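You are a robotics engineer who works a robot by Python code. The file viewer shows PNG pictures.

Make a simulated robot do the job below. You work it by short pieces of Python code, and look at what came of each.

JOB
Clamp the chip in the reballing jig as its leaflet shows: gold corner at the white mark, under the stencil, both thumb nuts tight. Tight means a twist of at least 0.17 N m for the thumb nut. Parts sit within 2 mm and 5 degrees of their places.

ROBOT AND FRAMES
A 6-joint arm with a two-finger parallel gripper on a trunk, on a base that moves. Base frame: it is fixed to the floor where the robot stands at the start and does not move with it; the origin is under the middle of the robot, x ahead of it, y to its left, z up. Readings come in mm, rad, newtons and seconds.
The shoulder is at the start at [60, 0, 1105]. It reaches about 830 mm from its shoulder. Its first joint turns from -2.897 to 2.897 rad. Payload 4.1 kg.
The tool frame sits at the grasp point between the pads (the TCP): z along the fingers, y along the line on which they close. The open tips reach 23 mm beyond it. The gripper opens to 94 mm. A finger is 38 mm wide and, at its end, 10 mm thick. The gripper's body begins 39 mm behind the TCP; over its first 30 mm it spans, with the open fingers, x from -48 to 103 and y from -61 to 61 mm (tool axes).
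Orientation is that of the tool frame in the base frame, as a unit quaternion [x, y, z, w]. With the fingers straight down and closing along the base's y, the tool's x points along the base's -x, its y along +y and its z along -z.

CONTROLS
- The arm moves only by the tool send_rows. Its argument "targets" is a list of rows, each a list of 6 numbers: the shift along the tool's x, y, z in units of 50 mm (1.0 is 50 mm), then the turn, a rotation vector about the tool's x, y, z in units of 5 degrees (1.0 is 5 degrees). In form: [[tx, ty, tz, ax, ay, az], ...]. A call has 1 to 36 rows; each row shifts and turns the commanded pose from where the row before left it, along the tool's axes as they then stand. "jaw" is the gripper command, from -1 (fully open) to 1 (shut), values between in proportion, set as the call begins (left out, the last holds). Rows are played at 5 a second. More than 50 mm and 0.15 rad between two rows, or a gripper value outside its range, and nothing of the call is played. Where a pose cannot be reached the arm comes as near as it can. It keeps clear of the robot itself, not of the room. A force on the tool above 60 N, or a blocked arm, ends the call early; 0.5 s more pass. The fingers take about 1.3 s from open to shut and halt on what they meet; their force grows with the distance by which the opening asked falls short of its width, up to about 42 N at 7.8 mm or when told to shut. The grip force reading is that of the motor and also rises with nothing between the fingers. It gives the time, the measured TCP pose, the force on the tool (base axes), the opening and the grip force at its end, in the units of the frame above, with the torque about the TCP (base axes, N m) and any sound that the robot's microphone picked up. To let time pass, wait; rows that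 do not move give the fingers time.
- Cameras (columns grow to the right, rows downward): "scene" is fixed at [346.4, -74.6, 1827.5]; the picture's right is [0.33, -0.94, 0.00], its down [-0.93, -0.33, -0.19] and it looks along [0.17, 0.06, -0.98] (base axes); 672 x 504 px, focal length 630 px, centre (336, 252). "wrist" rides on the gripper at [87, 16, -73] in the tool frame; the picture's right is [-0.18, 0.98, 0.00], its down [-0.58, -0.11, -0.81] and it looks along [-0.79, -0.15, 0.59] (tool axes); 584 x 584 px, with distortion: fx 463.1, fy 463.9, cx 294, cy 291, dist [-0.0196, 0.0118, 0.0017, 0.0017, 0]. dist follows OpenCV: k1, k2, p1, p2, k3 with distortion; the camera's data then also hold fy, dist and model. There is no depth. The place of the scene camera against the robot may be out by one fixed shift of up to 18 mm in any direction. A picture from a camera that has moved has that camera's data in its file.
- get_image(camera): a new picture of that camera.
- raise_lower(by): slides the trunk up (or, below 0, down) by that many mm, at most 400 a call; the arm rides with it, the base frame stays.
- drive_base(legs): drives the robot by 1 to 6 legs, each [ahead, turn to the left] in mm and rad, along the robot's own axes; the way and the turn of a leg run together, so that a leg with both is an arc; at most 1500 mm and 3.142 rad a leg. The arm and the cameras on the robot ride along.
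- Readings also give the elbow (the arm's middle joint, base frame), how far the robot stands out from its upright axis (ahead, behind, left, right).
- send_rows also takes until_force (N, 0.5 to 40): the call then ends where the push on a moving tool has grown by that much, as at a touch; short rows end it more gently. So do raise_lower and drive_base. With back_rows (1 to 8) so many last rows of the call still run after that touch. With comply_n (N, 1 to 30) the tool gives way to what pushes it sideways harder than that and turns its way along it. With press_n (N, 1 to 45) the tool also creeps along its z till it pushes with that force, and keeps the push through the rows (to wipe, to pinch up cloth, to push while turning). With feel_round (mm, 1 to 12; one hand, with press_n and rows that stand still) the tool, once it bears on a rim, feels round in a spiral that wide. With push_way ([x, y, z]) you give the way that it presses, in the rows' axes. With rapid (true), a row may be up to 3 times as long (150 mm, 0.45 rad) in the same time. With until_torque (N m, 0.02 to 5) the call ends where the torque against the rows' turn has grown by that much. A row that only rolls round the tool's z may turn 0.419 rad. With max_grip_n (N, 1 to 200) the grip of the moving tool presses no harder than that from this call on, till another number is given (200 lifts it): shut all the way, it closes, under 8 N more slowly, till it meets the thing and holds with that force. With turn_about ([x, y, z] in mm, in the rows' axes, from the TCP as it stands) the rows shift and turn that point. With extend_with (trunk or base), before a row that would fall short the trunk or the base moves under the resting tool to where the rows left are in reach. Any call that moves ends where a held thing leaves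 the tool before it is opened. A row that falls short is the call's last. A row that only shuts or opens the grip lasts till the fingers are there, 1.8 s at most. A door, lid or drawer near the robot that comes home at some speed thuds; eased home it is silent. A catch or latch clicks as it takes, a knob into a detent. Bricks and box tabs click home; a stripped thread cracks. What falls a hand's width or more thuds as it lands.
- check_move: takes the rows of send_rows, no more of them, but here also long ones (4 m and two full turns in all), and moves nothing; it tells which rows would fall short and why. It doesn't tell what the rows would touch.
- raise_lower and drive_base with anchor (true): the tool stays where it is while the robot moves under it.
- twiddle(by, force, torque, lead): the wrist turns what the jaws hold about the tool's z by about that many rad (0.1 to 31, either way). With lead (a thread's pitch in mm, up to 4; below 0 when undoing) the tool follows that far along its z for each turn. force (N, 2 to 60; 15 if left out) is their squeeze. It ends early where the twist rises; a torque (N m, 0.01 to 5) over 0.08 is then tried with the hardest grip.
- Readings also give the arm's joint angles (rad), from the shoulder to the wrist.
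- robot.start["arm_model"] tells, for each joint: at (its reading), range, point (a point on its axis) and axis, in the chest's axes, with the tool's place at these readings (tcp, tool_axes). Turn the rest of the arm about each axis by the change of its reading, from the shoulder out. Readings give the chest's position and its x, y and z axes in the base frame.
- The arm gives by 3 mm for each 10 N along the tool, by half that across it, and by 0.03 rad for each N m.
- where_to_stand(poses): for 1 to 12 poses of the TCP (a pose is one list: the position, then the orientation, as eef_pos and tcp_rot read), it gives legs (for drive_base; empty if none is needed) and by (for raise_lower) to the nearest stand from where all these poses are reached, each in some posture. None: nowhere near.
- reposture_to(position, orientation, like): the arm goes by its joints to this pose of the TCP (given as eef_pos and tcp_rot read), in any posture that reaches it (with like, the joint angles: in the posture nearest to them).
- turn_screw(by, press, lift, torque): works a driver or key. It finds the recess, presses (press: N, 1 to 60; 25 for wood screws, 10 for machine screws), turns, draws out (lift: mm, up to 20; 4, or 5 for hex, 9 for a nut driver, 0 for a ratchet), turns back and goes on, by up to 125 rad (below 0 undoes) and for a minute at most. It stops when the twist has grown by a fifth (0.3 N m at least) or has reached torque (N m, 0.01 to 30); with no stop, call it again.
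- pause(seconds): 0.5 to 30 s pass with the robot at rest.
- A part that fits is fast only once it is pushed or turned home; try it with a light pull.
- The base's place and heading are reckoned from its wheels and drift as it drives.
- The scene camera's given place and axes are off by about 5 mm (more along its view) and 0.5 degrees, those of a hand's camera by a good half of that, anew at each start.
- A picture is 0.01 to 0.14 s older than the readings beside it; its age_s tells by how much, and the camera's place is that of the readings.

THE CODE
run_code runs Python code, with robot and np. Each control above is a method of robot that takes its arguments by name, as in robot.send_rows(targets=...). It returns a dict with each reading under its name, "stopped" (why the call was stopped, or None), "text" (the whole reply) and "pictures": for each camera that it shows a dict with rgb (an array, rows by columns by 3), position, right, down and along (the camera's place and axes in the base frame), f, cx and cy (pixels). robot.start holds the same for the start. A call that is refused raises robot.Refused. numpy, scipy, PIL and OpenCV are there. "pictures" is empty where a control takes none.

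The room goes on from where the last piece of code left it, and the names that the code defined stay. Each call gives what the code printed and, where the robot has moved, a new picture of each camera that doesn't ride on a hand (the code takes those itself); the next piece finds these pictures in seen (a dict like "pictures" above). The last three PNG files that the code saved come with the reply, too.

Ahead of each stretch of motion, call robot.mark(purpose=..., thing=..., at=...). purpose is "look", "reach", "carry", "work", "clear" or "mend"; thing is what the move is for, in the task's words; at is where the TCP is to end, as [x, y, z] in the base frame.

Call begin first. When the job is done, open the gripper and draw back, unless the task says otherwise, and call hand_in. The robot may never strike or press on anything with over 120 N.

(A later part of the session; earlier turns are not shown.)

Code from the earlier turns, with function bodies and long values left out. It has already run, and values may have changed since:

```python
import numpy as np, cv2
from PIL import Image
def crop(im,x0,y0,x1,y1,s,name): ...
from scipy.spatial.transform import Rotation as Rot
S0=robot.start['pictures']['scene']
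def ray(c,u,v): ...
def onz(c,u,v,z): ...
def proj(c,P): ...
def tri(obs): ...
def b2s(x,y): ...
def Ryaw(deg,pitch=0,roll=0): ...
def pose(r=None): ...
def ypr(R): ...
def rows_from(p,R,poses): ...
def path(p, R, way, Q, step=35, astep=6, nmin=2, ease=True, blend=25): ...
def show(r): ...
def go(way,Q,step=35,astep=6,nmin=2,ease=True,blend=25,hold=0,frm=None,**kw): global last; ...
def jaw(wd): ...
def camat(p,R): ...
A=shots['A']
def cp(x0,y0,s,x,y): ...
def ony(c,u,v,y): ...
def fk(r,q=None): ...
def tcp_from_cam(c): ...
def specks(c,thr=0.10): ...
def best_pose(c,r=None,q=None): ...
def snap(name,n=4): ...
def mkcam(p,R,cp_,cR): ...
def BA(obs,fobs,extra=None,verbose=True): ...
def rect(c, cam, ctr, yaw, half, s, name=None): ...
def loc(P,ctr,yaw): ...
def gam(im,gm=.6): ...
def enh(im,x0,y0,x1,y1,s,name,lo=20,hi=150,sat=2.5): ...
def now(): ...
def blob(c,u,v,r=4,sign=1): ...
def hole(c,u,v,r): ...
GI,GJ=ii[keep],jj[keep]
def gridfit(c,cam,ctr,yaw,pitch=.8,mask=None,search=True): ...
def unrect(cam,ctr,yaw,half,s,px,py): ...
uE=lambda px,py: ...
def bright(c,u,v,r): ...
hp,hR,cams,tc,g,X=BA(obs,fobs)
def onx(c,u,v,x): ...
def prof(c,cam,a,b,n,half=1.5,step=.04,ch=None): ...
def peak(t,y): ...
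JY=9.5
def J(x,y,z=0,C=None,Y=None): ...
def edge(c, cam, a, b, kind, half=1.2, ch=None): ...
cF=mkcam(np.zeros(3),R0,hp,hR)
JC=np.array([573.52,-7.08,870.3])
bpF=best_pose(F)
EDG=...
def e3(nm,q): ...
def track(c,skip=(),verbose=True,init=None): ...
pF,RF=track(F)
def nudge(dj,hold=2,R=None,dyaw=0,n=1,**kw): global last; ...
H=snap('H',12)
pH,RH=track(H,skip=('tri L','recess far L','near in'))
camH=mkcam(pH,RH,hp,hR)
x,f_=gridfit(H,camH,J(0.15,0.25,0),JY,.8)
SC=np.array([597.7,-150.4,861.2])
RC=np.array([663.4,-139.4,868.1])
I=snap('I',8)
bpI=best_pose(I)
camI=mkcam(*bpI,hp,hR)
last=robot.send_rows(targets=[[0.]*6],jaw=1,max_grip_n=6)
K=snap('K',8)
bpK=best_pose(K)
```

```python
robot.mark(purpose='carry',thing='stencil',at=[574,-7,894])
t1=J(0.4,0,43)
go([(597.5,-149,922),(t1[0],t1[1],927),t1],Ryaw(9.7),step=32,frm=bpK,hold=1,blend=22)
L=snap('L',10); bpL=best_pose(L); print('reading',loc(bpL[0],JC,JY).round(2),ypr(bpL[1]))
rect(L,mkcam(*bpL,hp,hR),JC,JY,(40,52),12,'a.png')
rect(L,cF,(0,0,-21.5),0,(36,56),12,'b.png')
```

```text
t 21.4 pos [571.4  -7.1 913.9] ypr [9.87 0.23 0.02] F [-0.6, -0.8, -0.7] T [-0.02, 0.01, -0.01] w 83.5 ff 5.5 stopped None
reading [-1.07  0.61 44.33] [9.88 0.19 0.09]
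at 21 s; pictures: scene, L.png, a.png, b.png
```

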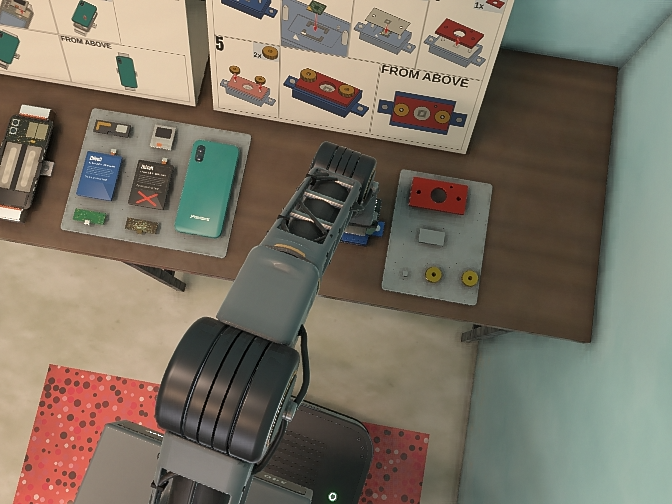

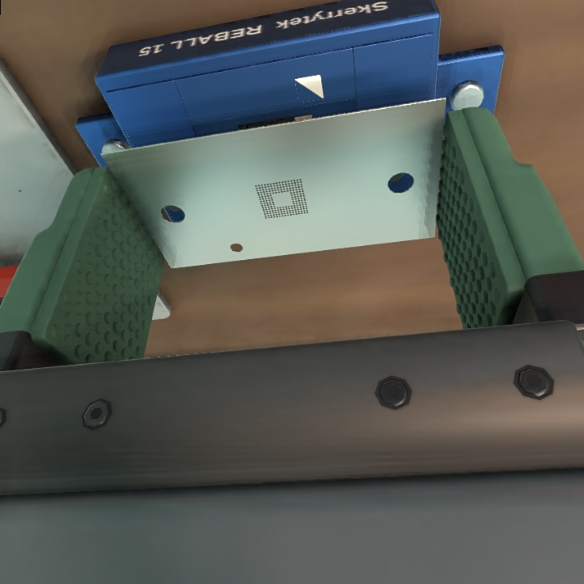

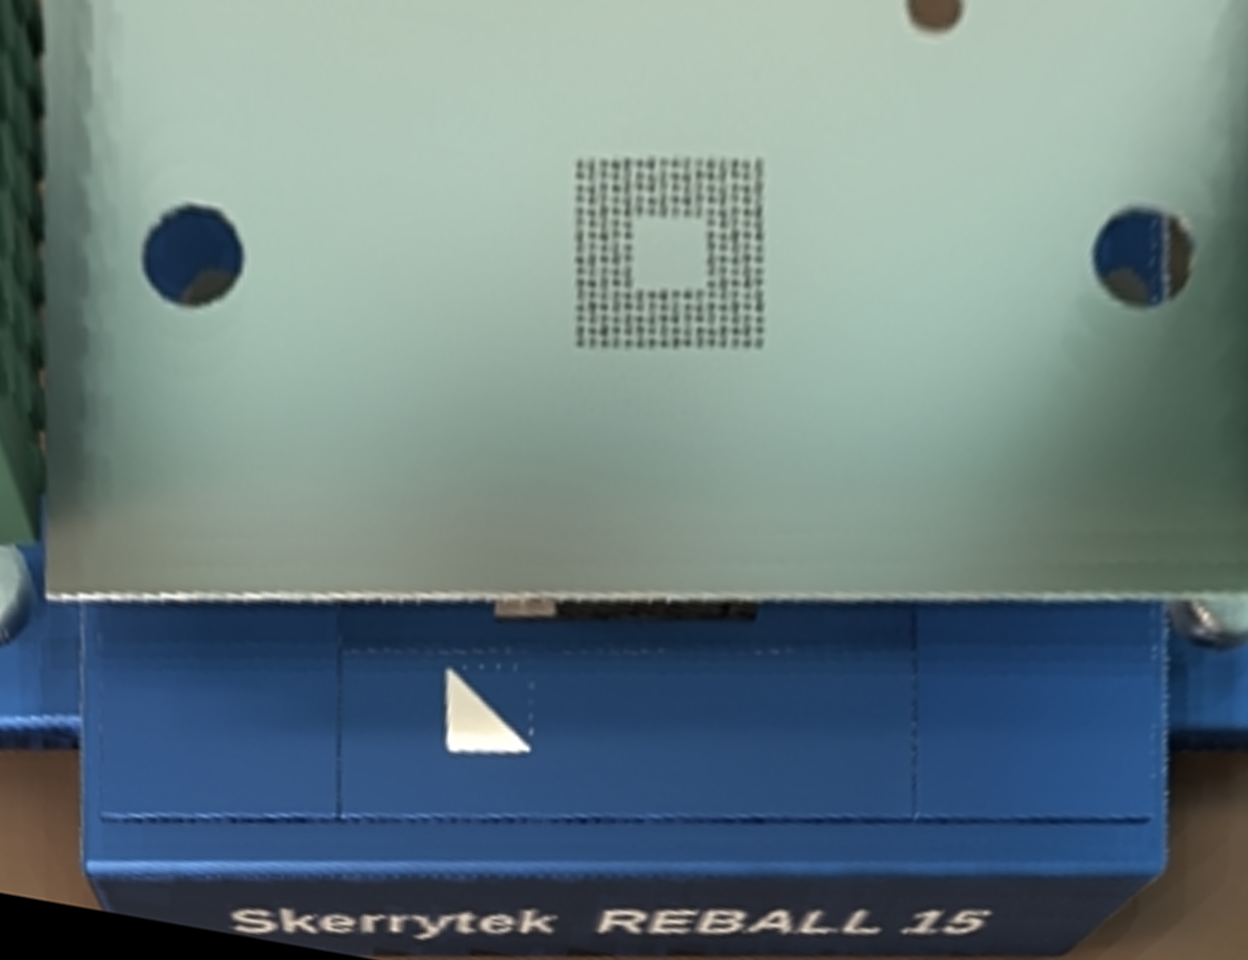

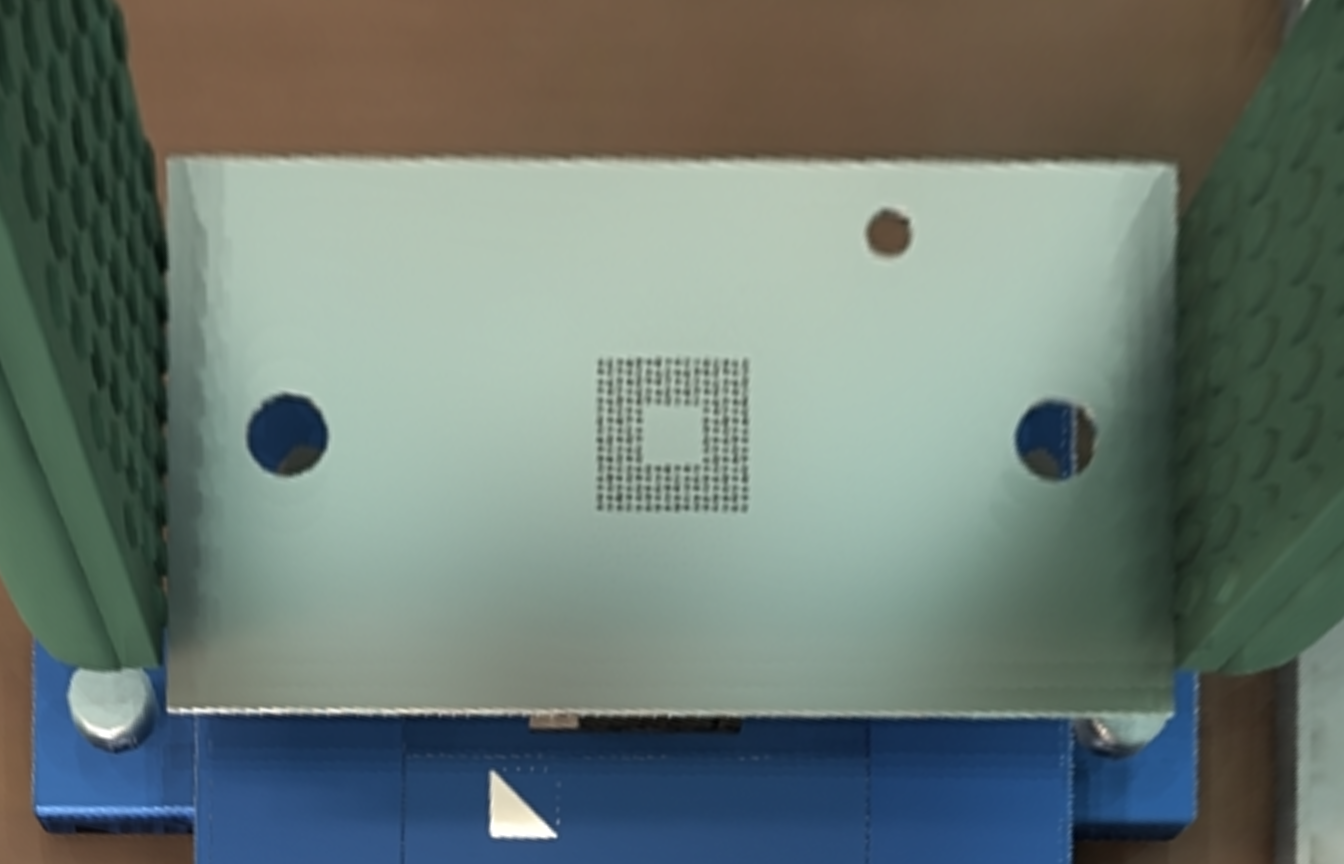

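```python
SK=('near in','body L','body far','recess far L')
pL,RL=track(L,skip=SK); print('tcp',loc(pL,JC,JY).round(2),ypr(RL))
# holes in tool frame (x tool = -forward)
hL_=np.array([-(36-436/12),56-288/12,21.5]); hR_=np.array([-(36-440/12),56-1055.5/12,21.5])
for h in (hL_,hR_): print('hole',loc(pL+RL@h,JC,JY).round(2))
for n in('jstL','jstR'): print(n,loc(X[n],JC,JY).round(2))
# stud tops from pictures E and F/G with tracked poses
camF=mkcam(pF,RF,hp,hR); camF0=mkcam(*bpF,hp,hR)
uvF=unrect(camF0,JC,JY,(40,52),12,214,259)
print('studL E+F',loc(tri([(cams['E'],*uE(188,295)),(camF,*uvF),(cams['A'],*cp(300,170,6,962,595))])[0],JC,JY).round(2))
for z in (17,17.5,18):
    print(z,loc(onz(cams['E'],*uE(188,295),JC[2]+z),JC,JY).round(2),loc(onz(cams['E'],*uE(1216,298),JC[2]+z),JC,JY).round(2),loc(onz(camF,*uvF,JC[2]+z),JC,JY).round(2))
```

```text
corr [-0.13  0.31  0.35 -0.01 -0.01  0.01] {'near out': np.float64(-0.05), 'seamL near': np.float64(0.06), 'seamR near': np.float64(-0.04), 'front L': np.float64(0.01), 'front R': np.float64(0.0), 'front M': np.float64(0.01), 'body L2': np.float64(-0.01), 'body R': np.float64(0.02), 'tri L': np.float64(-0.02), 'tri front': np.float64(0.02)}
tcp [-1.14  0.94 44.69] [9.89 0.18 0.08]
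hole [-1.76 32.96 23.23]
hole [ -1.66 -31.    23.15]
jstL [ 1.24 32.18 16.45]
jstR [  0.4  -32.22  17.42]
studL E+F [ 1.25 32.19 16.61]
17 [ 0.86 32.12 17.  ] [  0.68 -32.39  17.  ] [ 1.22 32.17 17.  ]
17.5 [ 0.51 32.07 17.5 ] [  0.33 -32.18  17.5 ] [ 0.73 32.09 17.5 ]
18 [ 0.16 32.01 18.  ] [-1.000e-02 -3.198e+01  1.800e+01] [ 0.23 32.01 18.  ]
at 21 s; pictures: none, as the robot has not moved
```

```python
nudge([1.6,-0.92,-3.4],hold=1)
M=snap('M',8); pM,RM=track(M,skip=SK+('near out',)); print('tcp',loc(pM,JC,JY).round(2),ypr(RM))
for h in (hL_,hR_): print('hole',loc(pM+RM@h,JC,JY).round(2))
Image.fromarray(gam(rect(M,cF,(0,0,-21.5),0,(12,44),15),.6)).save('b.png')
```

```text
t 22.0 pos [575.2  -8.3 909.3] ypr [9.87 0.11 0.01] F [0.4, 0.4, 0.4] T [0.0, 0.02, -0.02] w 83.5 ff 5.2 stopped None
corr [-0.2   0.8   0.85 -0.01  0.    0.03] {'seamL near': np.float64(0.05), 'seamR near': np.float64(-0.03), 'front L': np.float64(0.01), 'front R': np.float64(-0.02), 'front M': np.float64(-0.0), 'body L2': np.float64(-0.03), 'body R': np.float64(0.02), 'tri L': np.float64(-0.02), 'tri front': np.float64(0.01)}
tcp [ 1.27 -0.24 41.1 ] [9.87 0.06 0.06]
hole [ 0.71 31.78 19.64]
hole [  0.79 -32.18  19.57]
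at 22 s; pictures: scene, M.png, b.png
```

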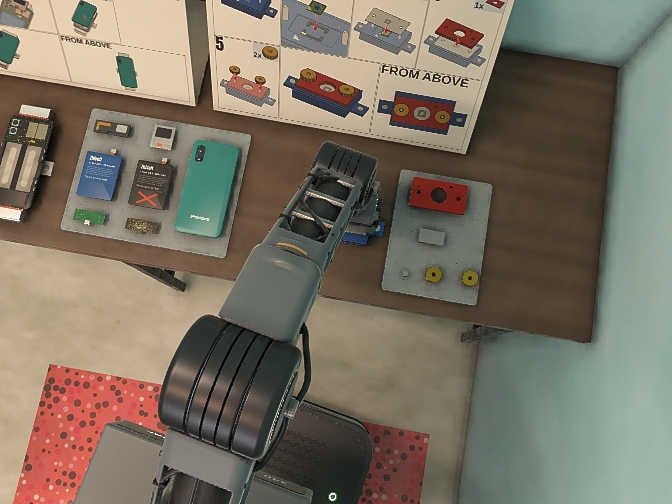

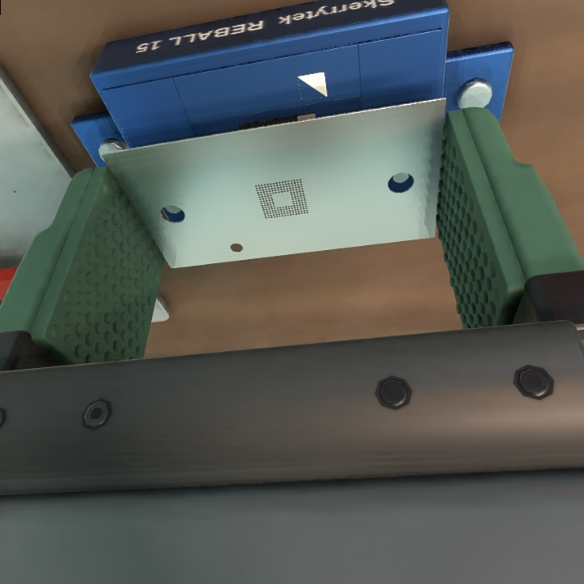

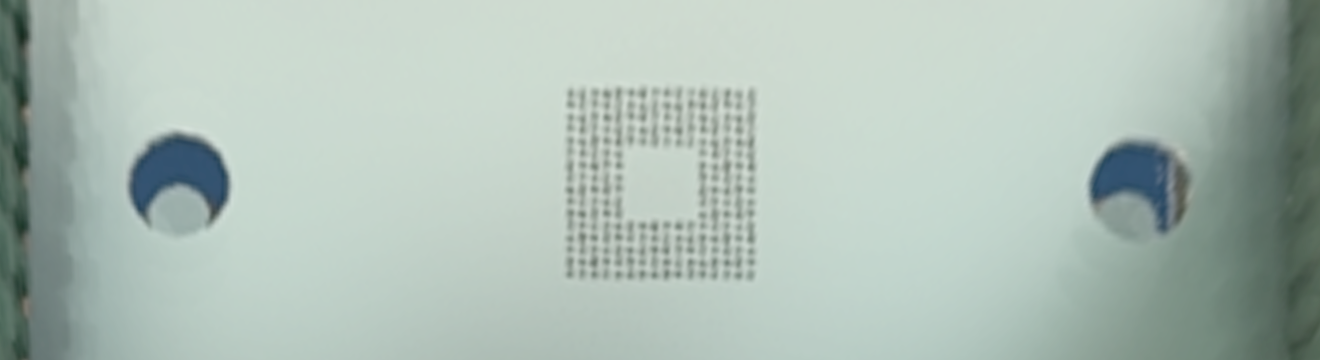

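```python
def steps(dl,R=None,**kw):
    global last
    R=pose()[1] if R is None else R
    rows=[]
    for dj in dl:
        t=R.T@Rot.from_euler('z',JY,degrees=True).apply(dj)/50; rows.append([float(t[0]),float(t[1]),float(t[2]),0.,0.,0.])
    last=robot.send_rows(targets=rows,**kw); show(last); return last
steps([[-0.55,0.15,-0.9],[0,0,-1.5],[0,0,-2],[0,0,-3],[0,0,-3],[0,0,-3],[0,0,-2],[0,0,-1.4],[0,0,-1.0]],until_force=3)
print(last['text'][:200])
N=snap('N',8); print('reading',loc(best_pose(N)[0],JC,JY).round(2))
SK2=('near in','body far','recess far L','near out','tri L','tri front','body L','seamL near','seamR near')
rect(N,mkcam(*best_pose(N),hp,hR),JC,JY,(40,52),12,'a.png')
Image.fromarray(gam(rect(N,cF,(0,0,-21.5),0,(30,48),13),.8)).save('b.png')
```

```text
t 24.0 pos [573.6  -8.4 894.1] ypr [9.87 0.11 0.01] F [-0.8, 0.2, 2.3] T [0.01, -0.01, 0.01] w 83.5 ff 5.0 stopped None
time: 24.0
eef_pos: [573.6, -8.4, 894.1]
tcp_rot: [-0.086, 0.996, 0.0, -0.001]
wrist_force: [-0.8, 0.2, 2.3]
ft_torque: [0.01, -0.01, 0.01]
width: 83.5
finger_force: 5.0
joint angles: [0.016, 0.833, 0
reading [ 0.33 -0.86 23.86]
at 24 s; pictures: scene, N.png, a.png, b.png
```

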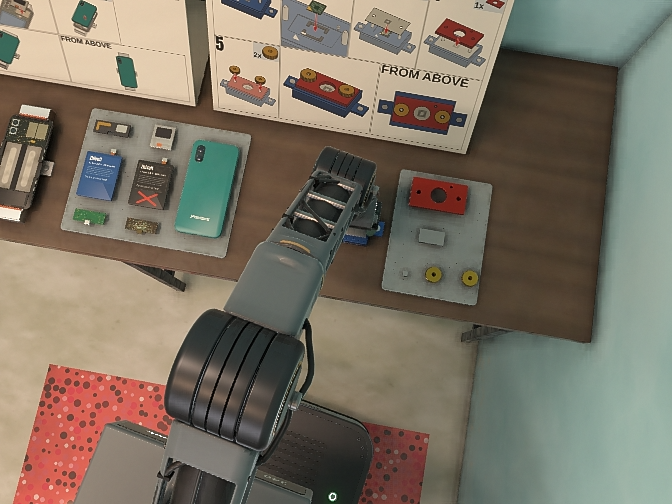

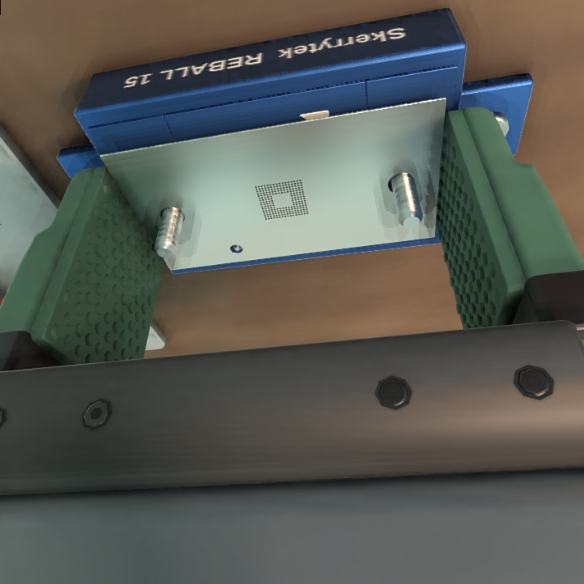

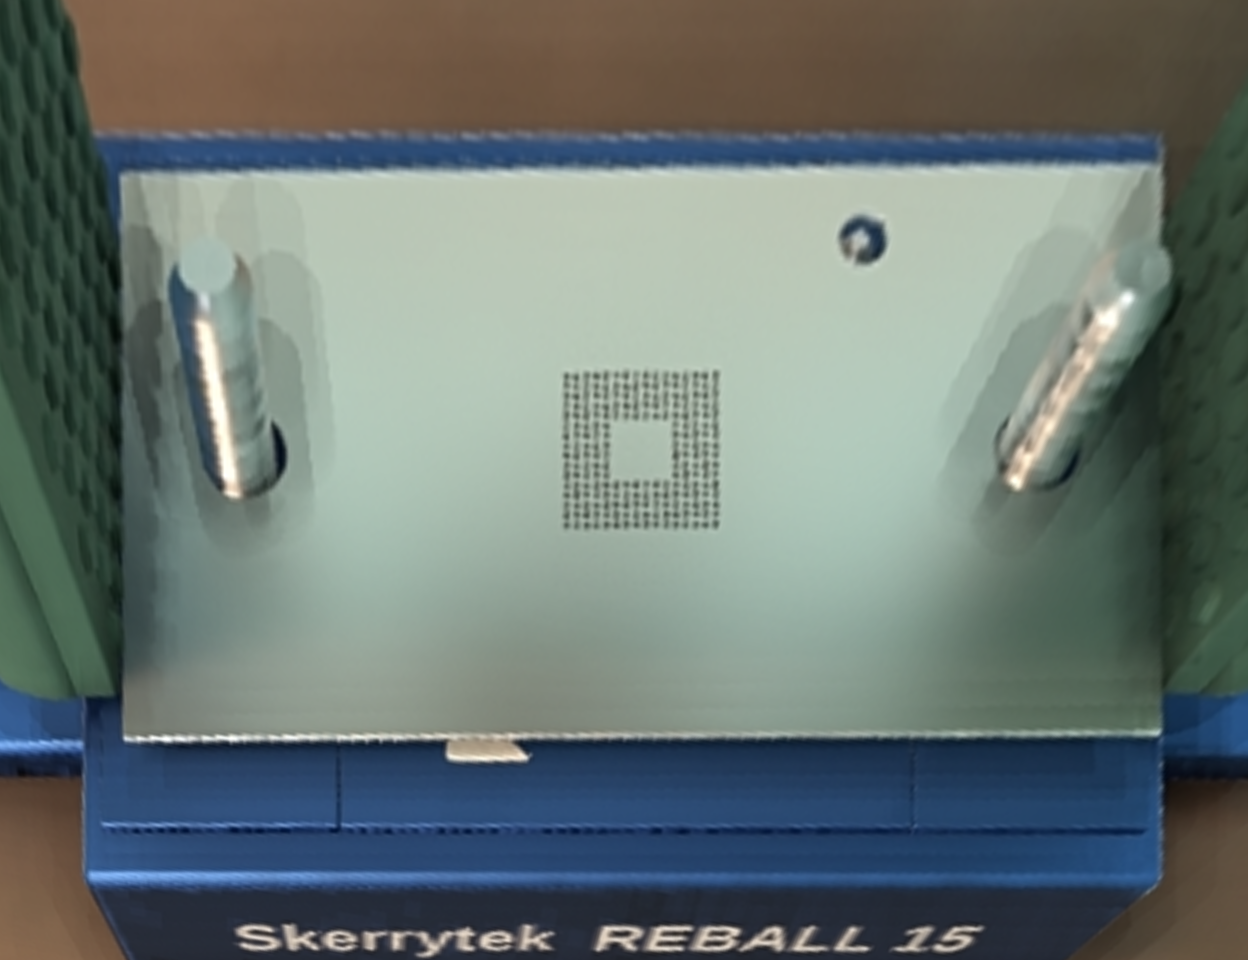

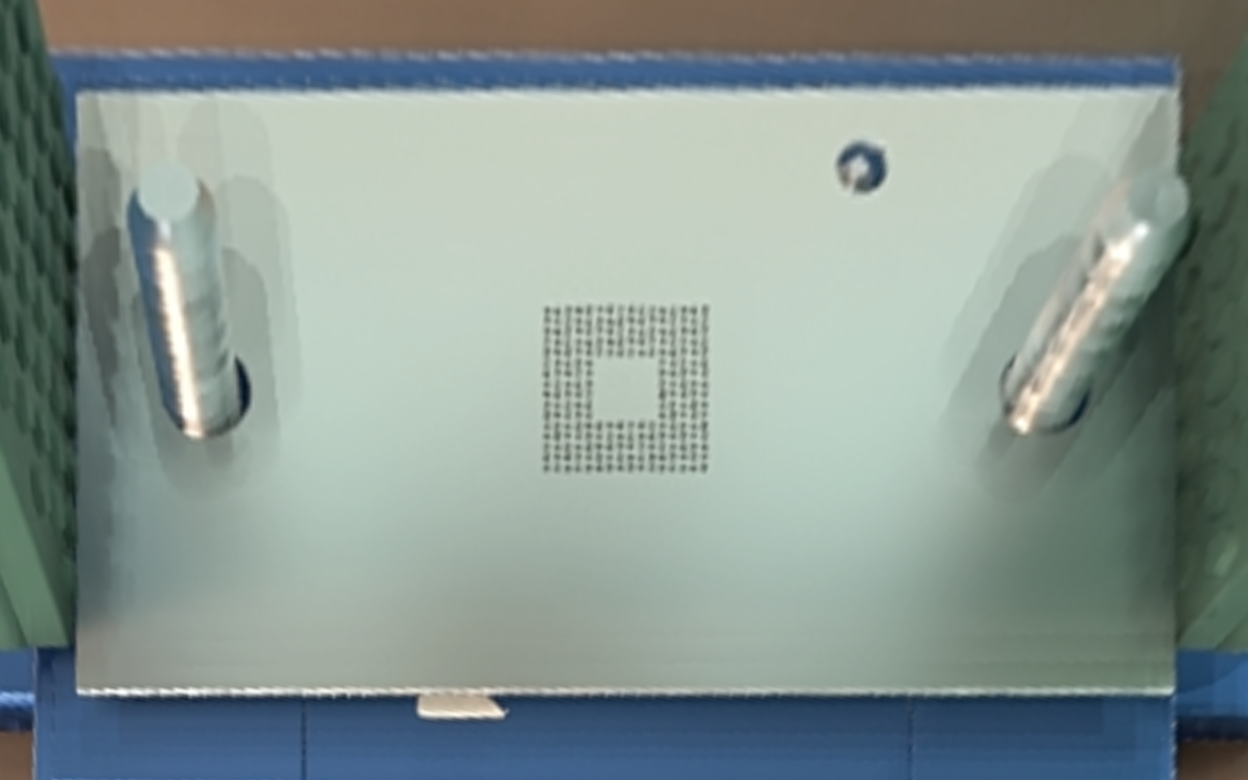

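```python
pN,RN=track(N,skip=SK2+('body L2','body R')) if False else best_pose(N)
robot.mark(purpose='clear',thing='stencil',at=[574,-7,925])
last=robot.send_rows(targets=[[0.]*6],jaw=-1); show(last)
O=snap('O',8); bpO=best_pose(O); print('reading',loc(bpO[0],JC,JY).round(2))
pO,RO=track(O,skip=('near in','near out','recess far L','tri L','tri front','seamL near','seamR near')); print(loc(pO,JC,JY).round(2))
rect(O,mkcam(pO,RO,hp,hR),JC+[0,0,.4],JY,(40,52),12,'a.png')
Image.fromarray(np.vstack([rect(I,camI,RC,9.3,(30,52),12),rect(K,mkcam(*bpK,hp,hR),RC,9.3,(30,52),12)[330:]])).save('b.png')
```

```text
t 24.8 pos [574.6  -9.3 892.5] ypr [9.98 0.11 0.01] F [-0.5, 0.1, 0.3] T [-0.01, -0.01, 0.02] w 93.9 ff 0.2 stopped None
reading [ 1.16 -1.68 22.51]
corr [-0.37  0.2   0.3  -0.04  0.06 -0.02] {'front L': np.float64(-0.04), 'front R': np.float64(0.0), 'front M': np.float64(0.01), 'body L': np.float64(0.02), 'body L2': np.float64(-0.06), 'body R': np.float64(0.02), 'body far': np.float64(0.02)}
[ 0.83 -1.42 22.81]
at 25 s; pictures: scene, O.png, a.png, b.png
```

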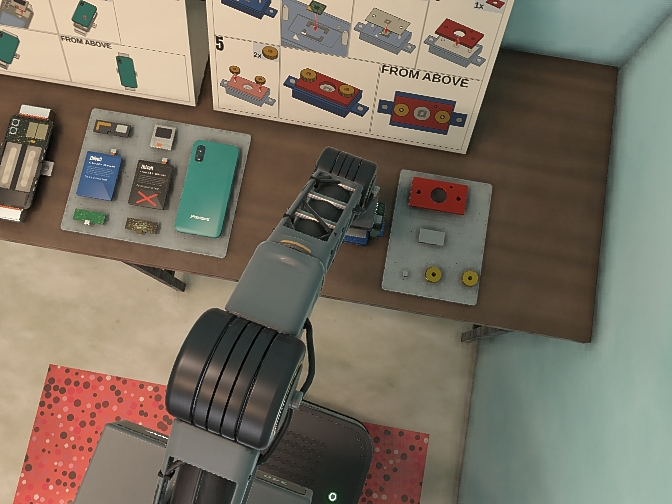

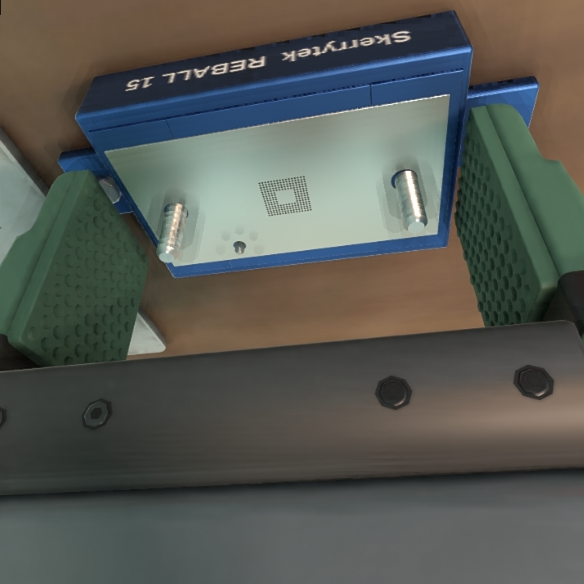

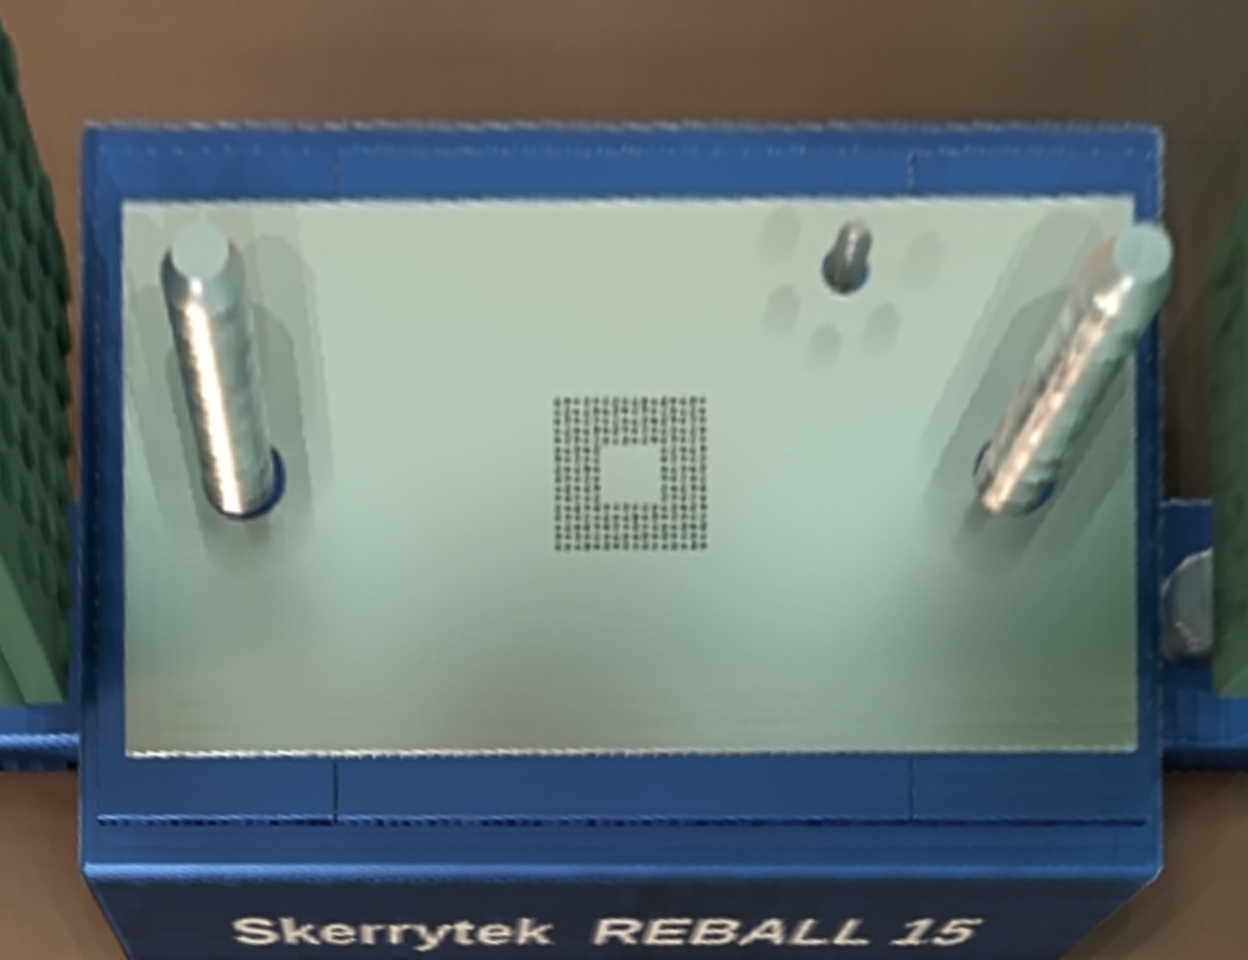

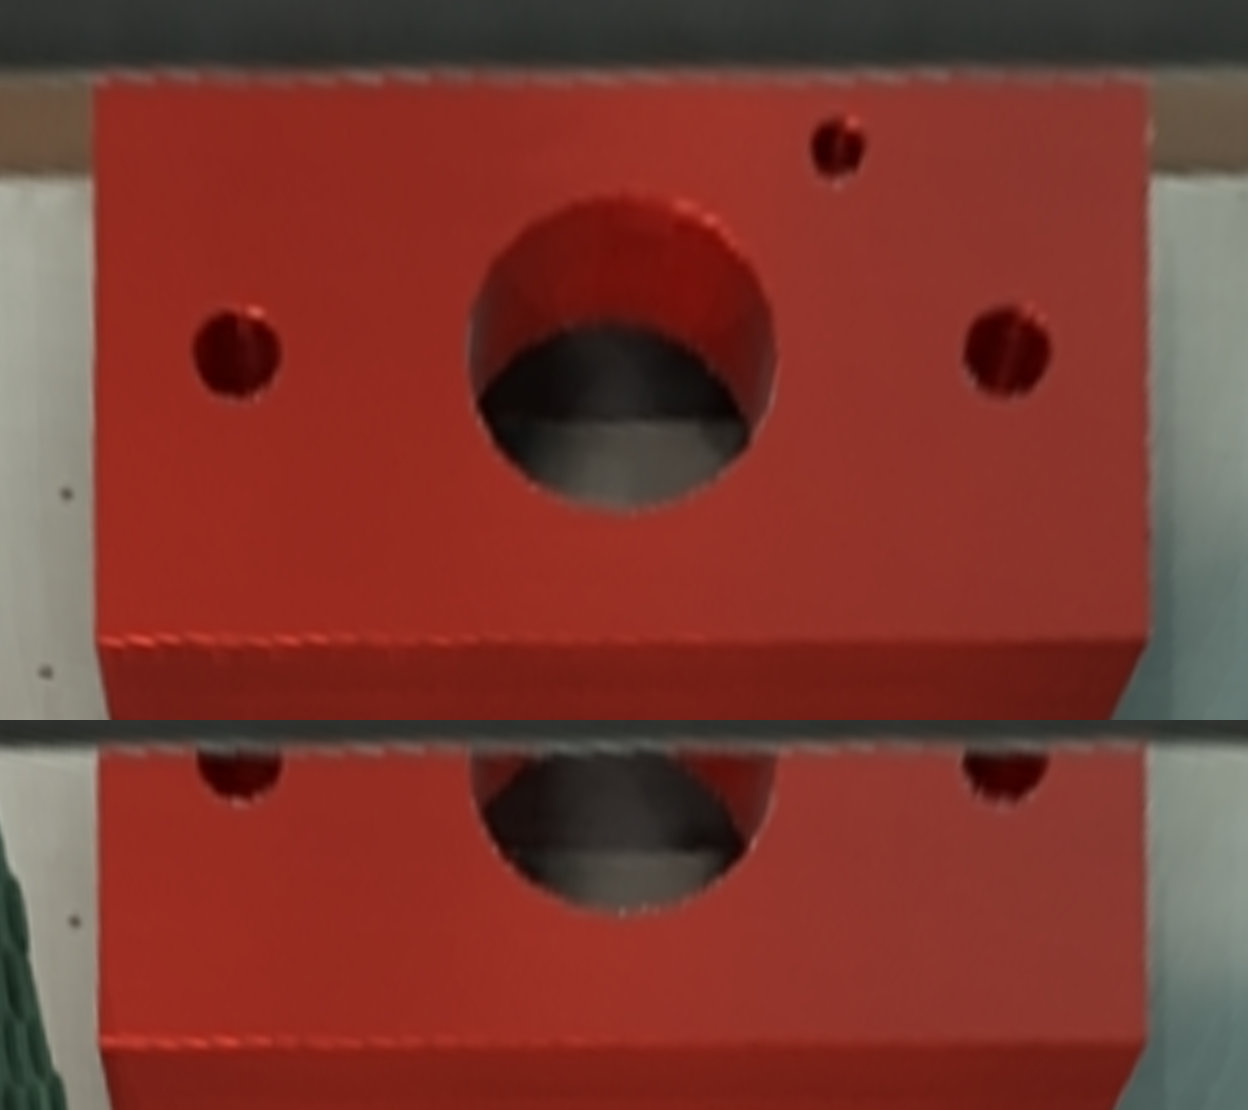

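```python
b0=onz(cams['S'],467,153,852); b1=onz(cams['S'],213,108,852); u=(b1-b0)/np.linalg.norm(b1-b0)
o,d=ray(cams['S'],517,0); tt=((b0-o)@u)/(d@u); print('leaflet corner',b0.round(0),'upper edge point',(o+d*tt).round(0))
RC=np.array([664.0,-139.2,868.1])
robot.mark(purpose='reach',thing='red clamp plate',at=[664,-139.2,885.5])
if (o+d*tt)[0]>b0[0]-3:
    go([(574.5,-8.5,926),(664,-139.2,926),(664,-139.2,897)],Ryaw(9.6),step=36,frm=(pO,RO),blend=20,hold=1)
    P_=snap('P',8); bpP=best_pose(P_); print(bpP[0].round(2),ypr(bpP[1]))
    rect(P_,mkcam(*bpP,hp,hR),RC,9.6,(36,56),12,'a.png')
```

```text
leaflet corner [ 752. -163.  852.] upper edge point [ 884. -142. 1077.]
t 27.1 pos [ 663.1 -138.9  894.9] ypr [ 9.4  -0.25  0.21] F [1.2, -0.1, -0.2] T [0.0, 0.04, 0.02] w 93.9 ff 0.1 stopped None
[ 663.87 -139.2   896.33] [ 9.34 -0.32  0.24]
at 27 s; pictures: scene, P.png, a.png
```

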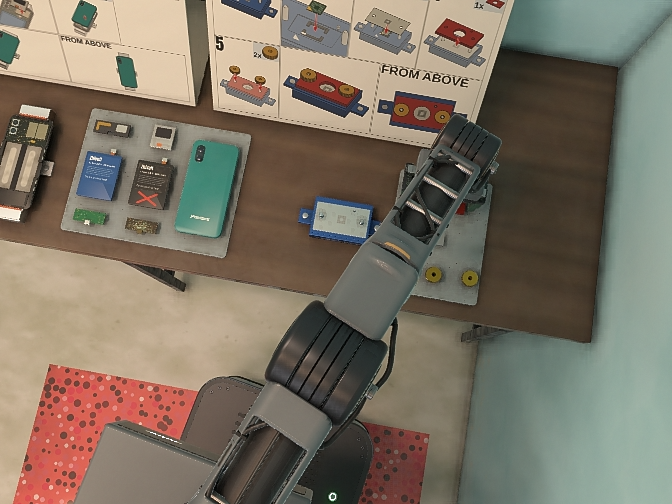

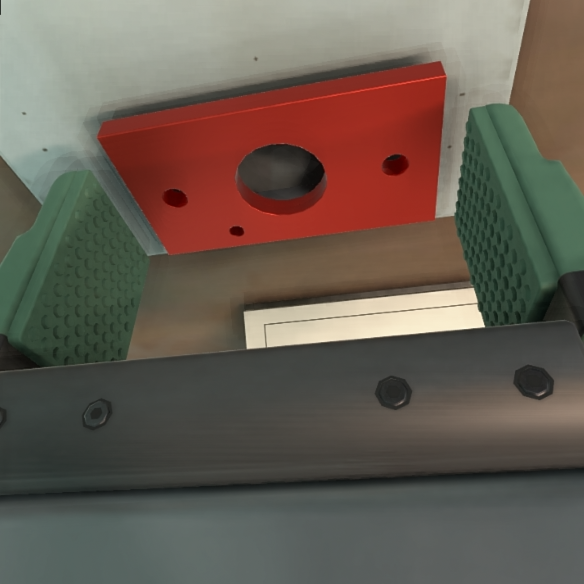

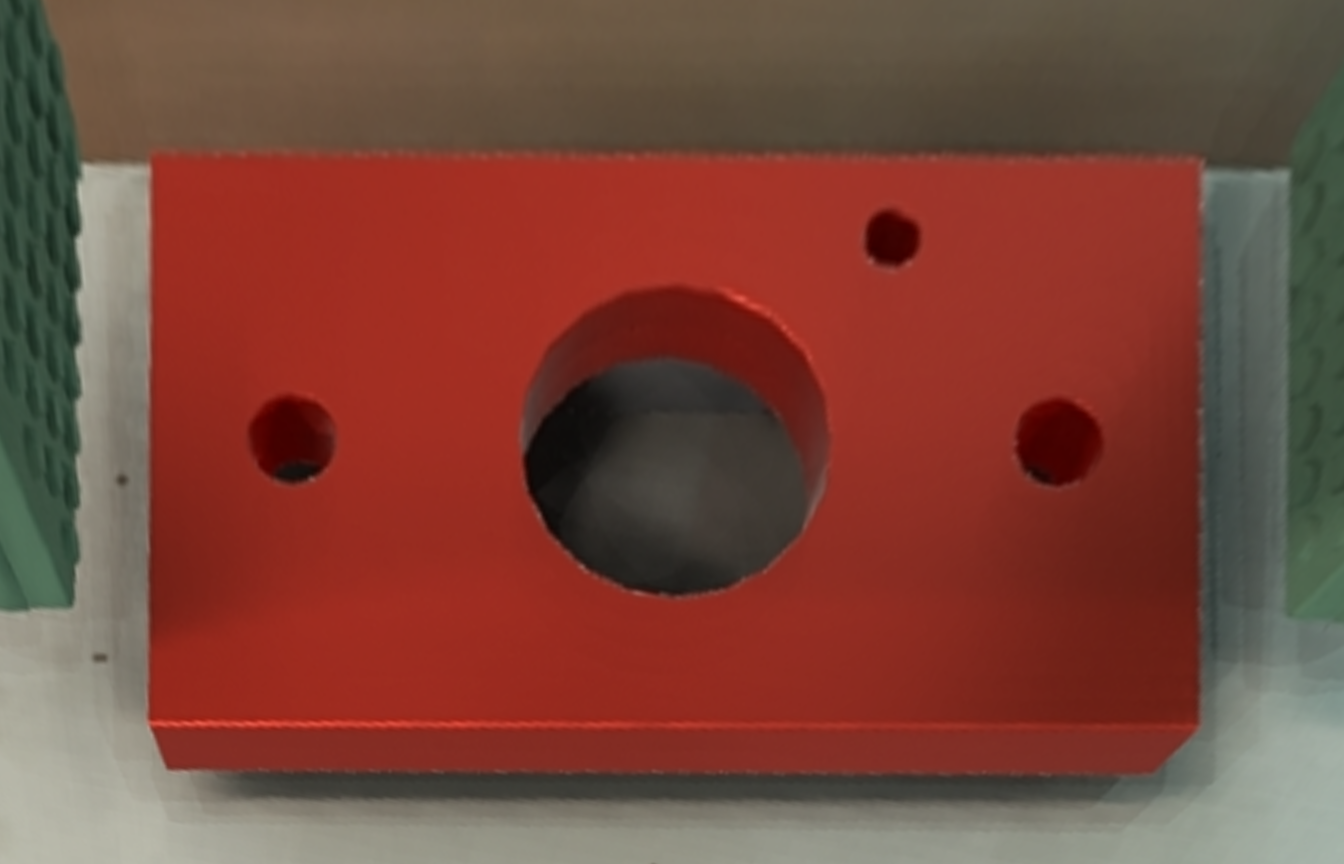

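```python
go([(663.4,-139.6,885.8)],Ryaw(9.4,-0.15,0.12),step=8,frm=bpP)
last=robot.send_rows(targets=[[0.]*6],jaw=1,max_grip_n=12); show(last)
Q=snap('Q',8); bpQ=best_pose(Q); print(bpQ[0].round(2),ypr(bpQ[1]))
rect(Q,cF,(0,0,-17.7),0,(36,56),12,'a.png')
```

```text
t 27.7 pos [ 661.6 -139.6  885.8] ypr [ 9.4  -0.26  0.32] F [0.1, 0.3, -0.2] T [-0.03, 0.01, 0.04] w 93.9 ff 0.1 stopped None
t 28.9 pos [ 661.8 -140.1  886. ] ypr [ 9.4  -0.26  0.32] F [-0.6, 1.0, 0.0] T [0.01, -0.01, 0.0] w 87.2 ff 11.0 stopped None
[ 662.65 -139.93  885.87] [ 9.39 -0.27  0.29]
at 29 s; pictures: scene, Q.png, a.png
```

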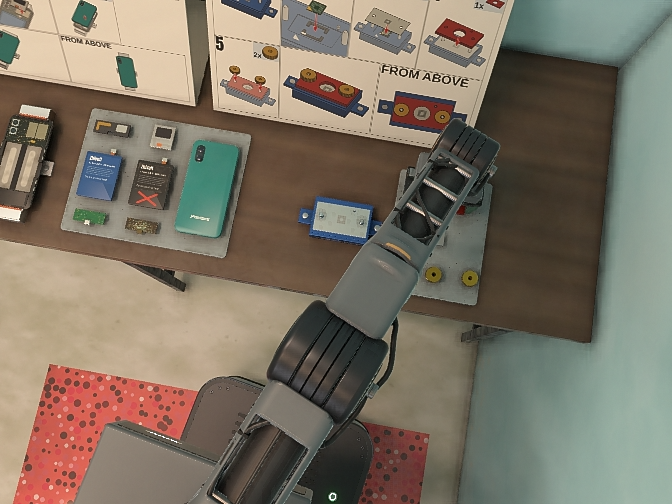

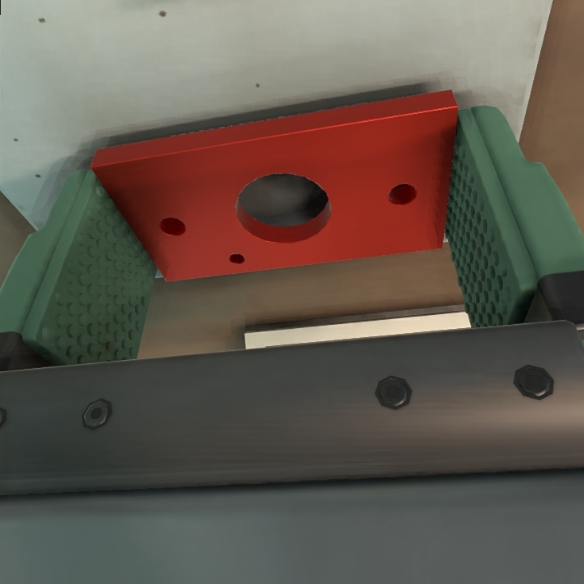

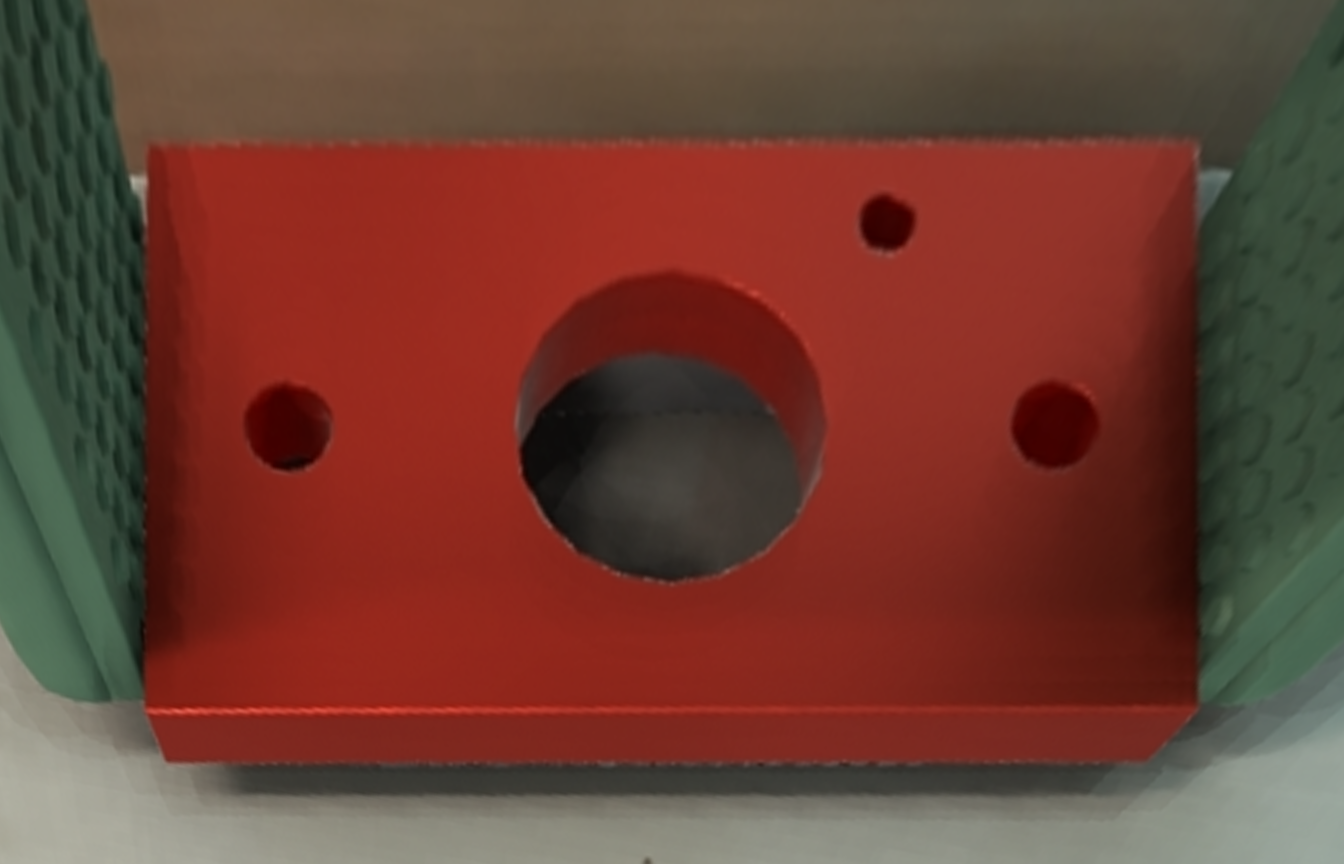

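```python
robot.mark(purpose='carry',thing='red clamp plate',at=[573,-7.2,895])
t1=J(-0.3,-0.2,45.5)
go([(662,-139,926),(t1[0],t1[1],931),t1],Ryaw(9.3),step=34,frm=bpQ,hold=2,blend=22)
U_=snap('U',10); bpU=best_pose(U_); print('reading',loc(bpU[0],JC,JY).round(2),ypr(bpU[1]))
SK3=('near in','body L','body far','recess far L','near out','tri L','tri front')
EDG=[e if 'seam' not in e[0] else (e[0],(-27.3,e[1][1]),(-23.8,e[1][1]),e[3],e[4]) for e in EDG]
pU,RU=track(U_,skip=SK3); print('tcp',loc(pU,JC,JY).round(2),ypr(RU))
rL=np.array([-(36-426.5/12),56-288.5/12,17.7]); rR=np.array([-(36-424/12),56-1055.5/12,17.7])
for h in (rL,rR): print('hole bottom',loc(pU+RU@(h+[0,0,6.7]),JC,JY).round(2))
rect(U_,mkcam(pU,RU,hp,hR),JC,JY,(40,52),12,'a.png')
rect(U_,cF,(0,0,-17.7),0,(36,56),12,'b.png')
```

```text
t 31.0 pos [574.2  -7.1 913.8] ypr [9.29 0.1  0.12] F [0.1, 0.1, -0.1] T [0.0, 0.0, 0.0] w 87.1 ff 10.9 stopped None
reading [ 0.39 -0.16 44.32] [9.34 0.12 0.12]
corr [ 0.09 -0.21  0.86 -0.01  0.    0.04] {'seamL near': np.float64(0.04), 'seamR near': np.float64(-0.0), 'front L': np.float64(0.02), 'front R': np.float64(-0.02), 'front M': np.float64(0.0), 'body L2': np.float64(-0.03), 'body R': np.float64(0.0)}
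tcp [ 0.45 -0.38 45.18] [9.38 0.12 0.11]
hole bottom [ 0.92 31.62 20.84]
hole bottom [  0.99 -32.29  20.72]
at 31 s; pictures: scene, U.png, a.png, b.png
```

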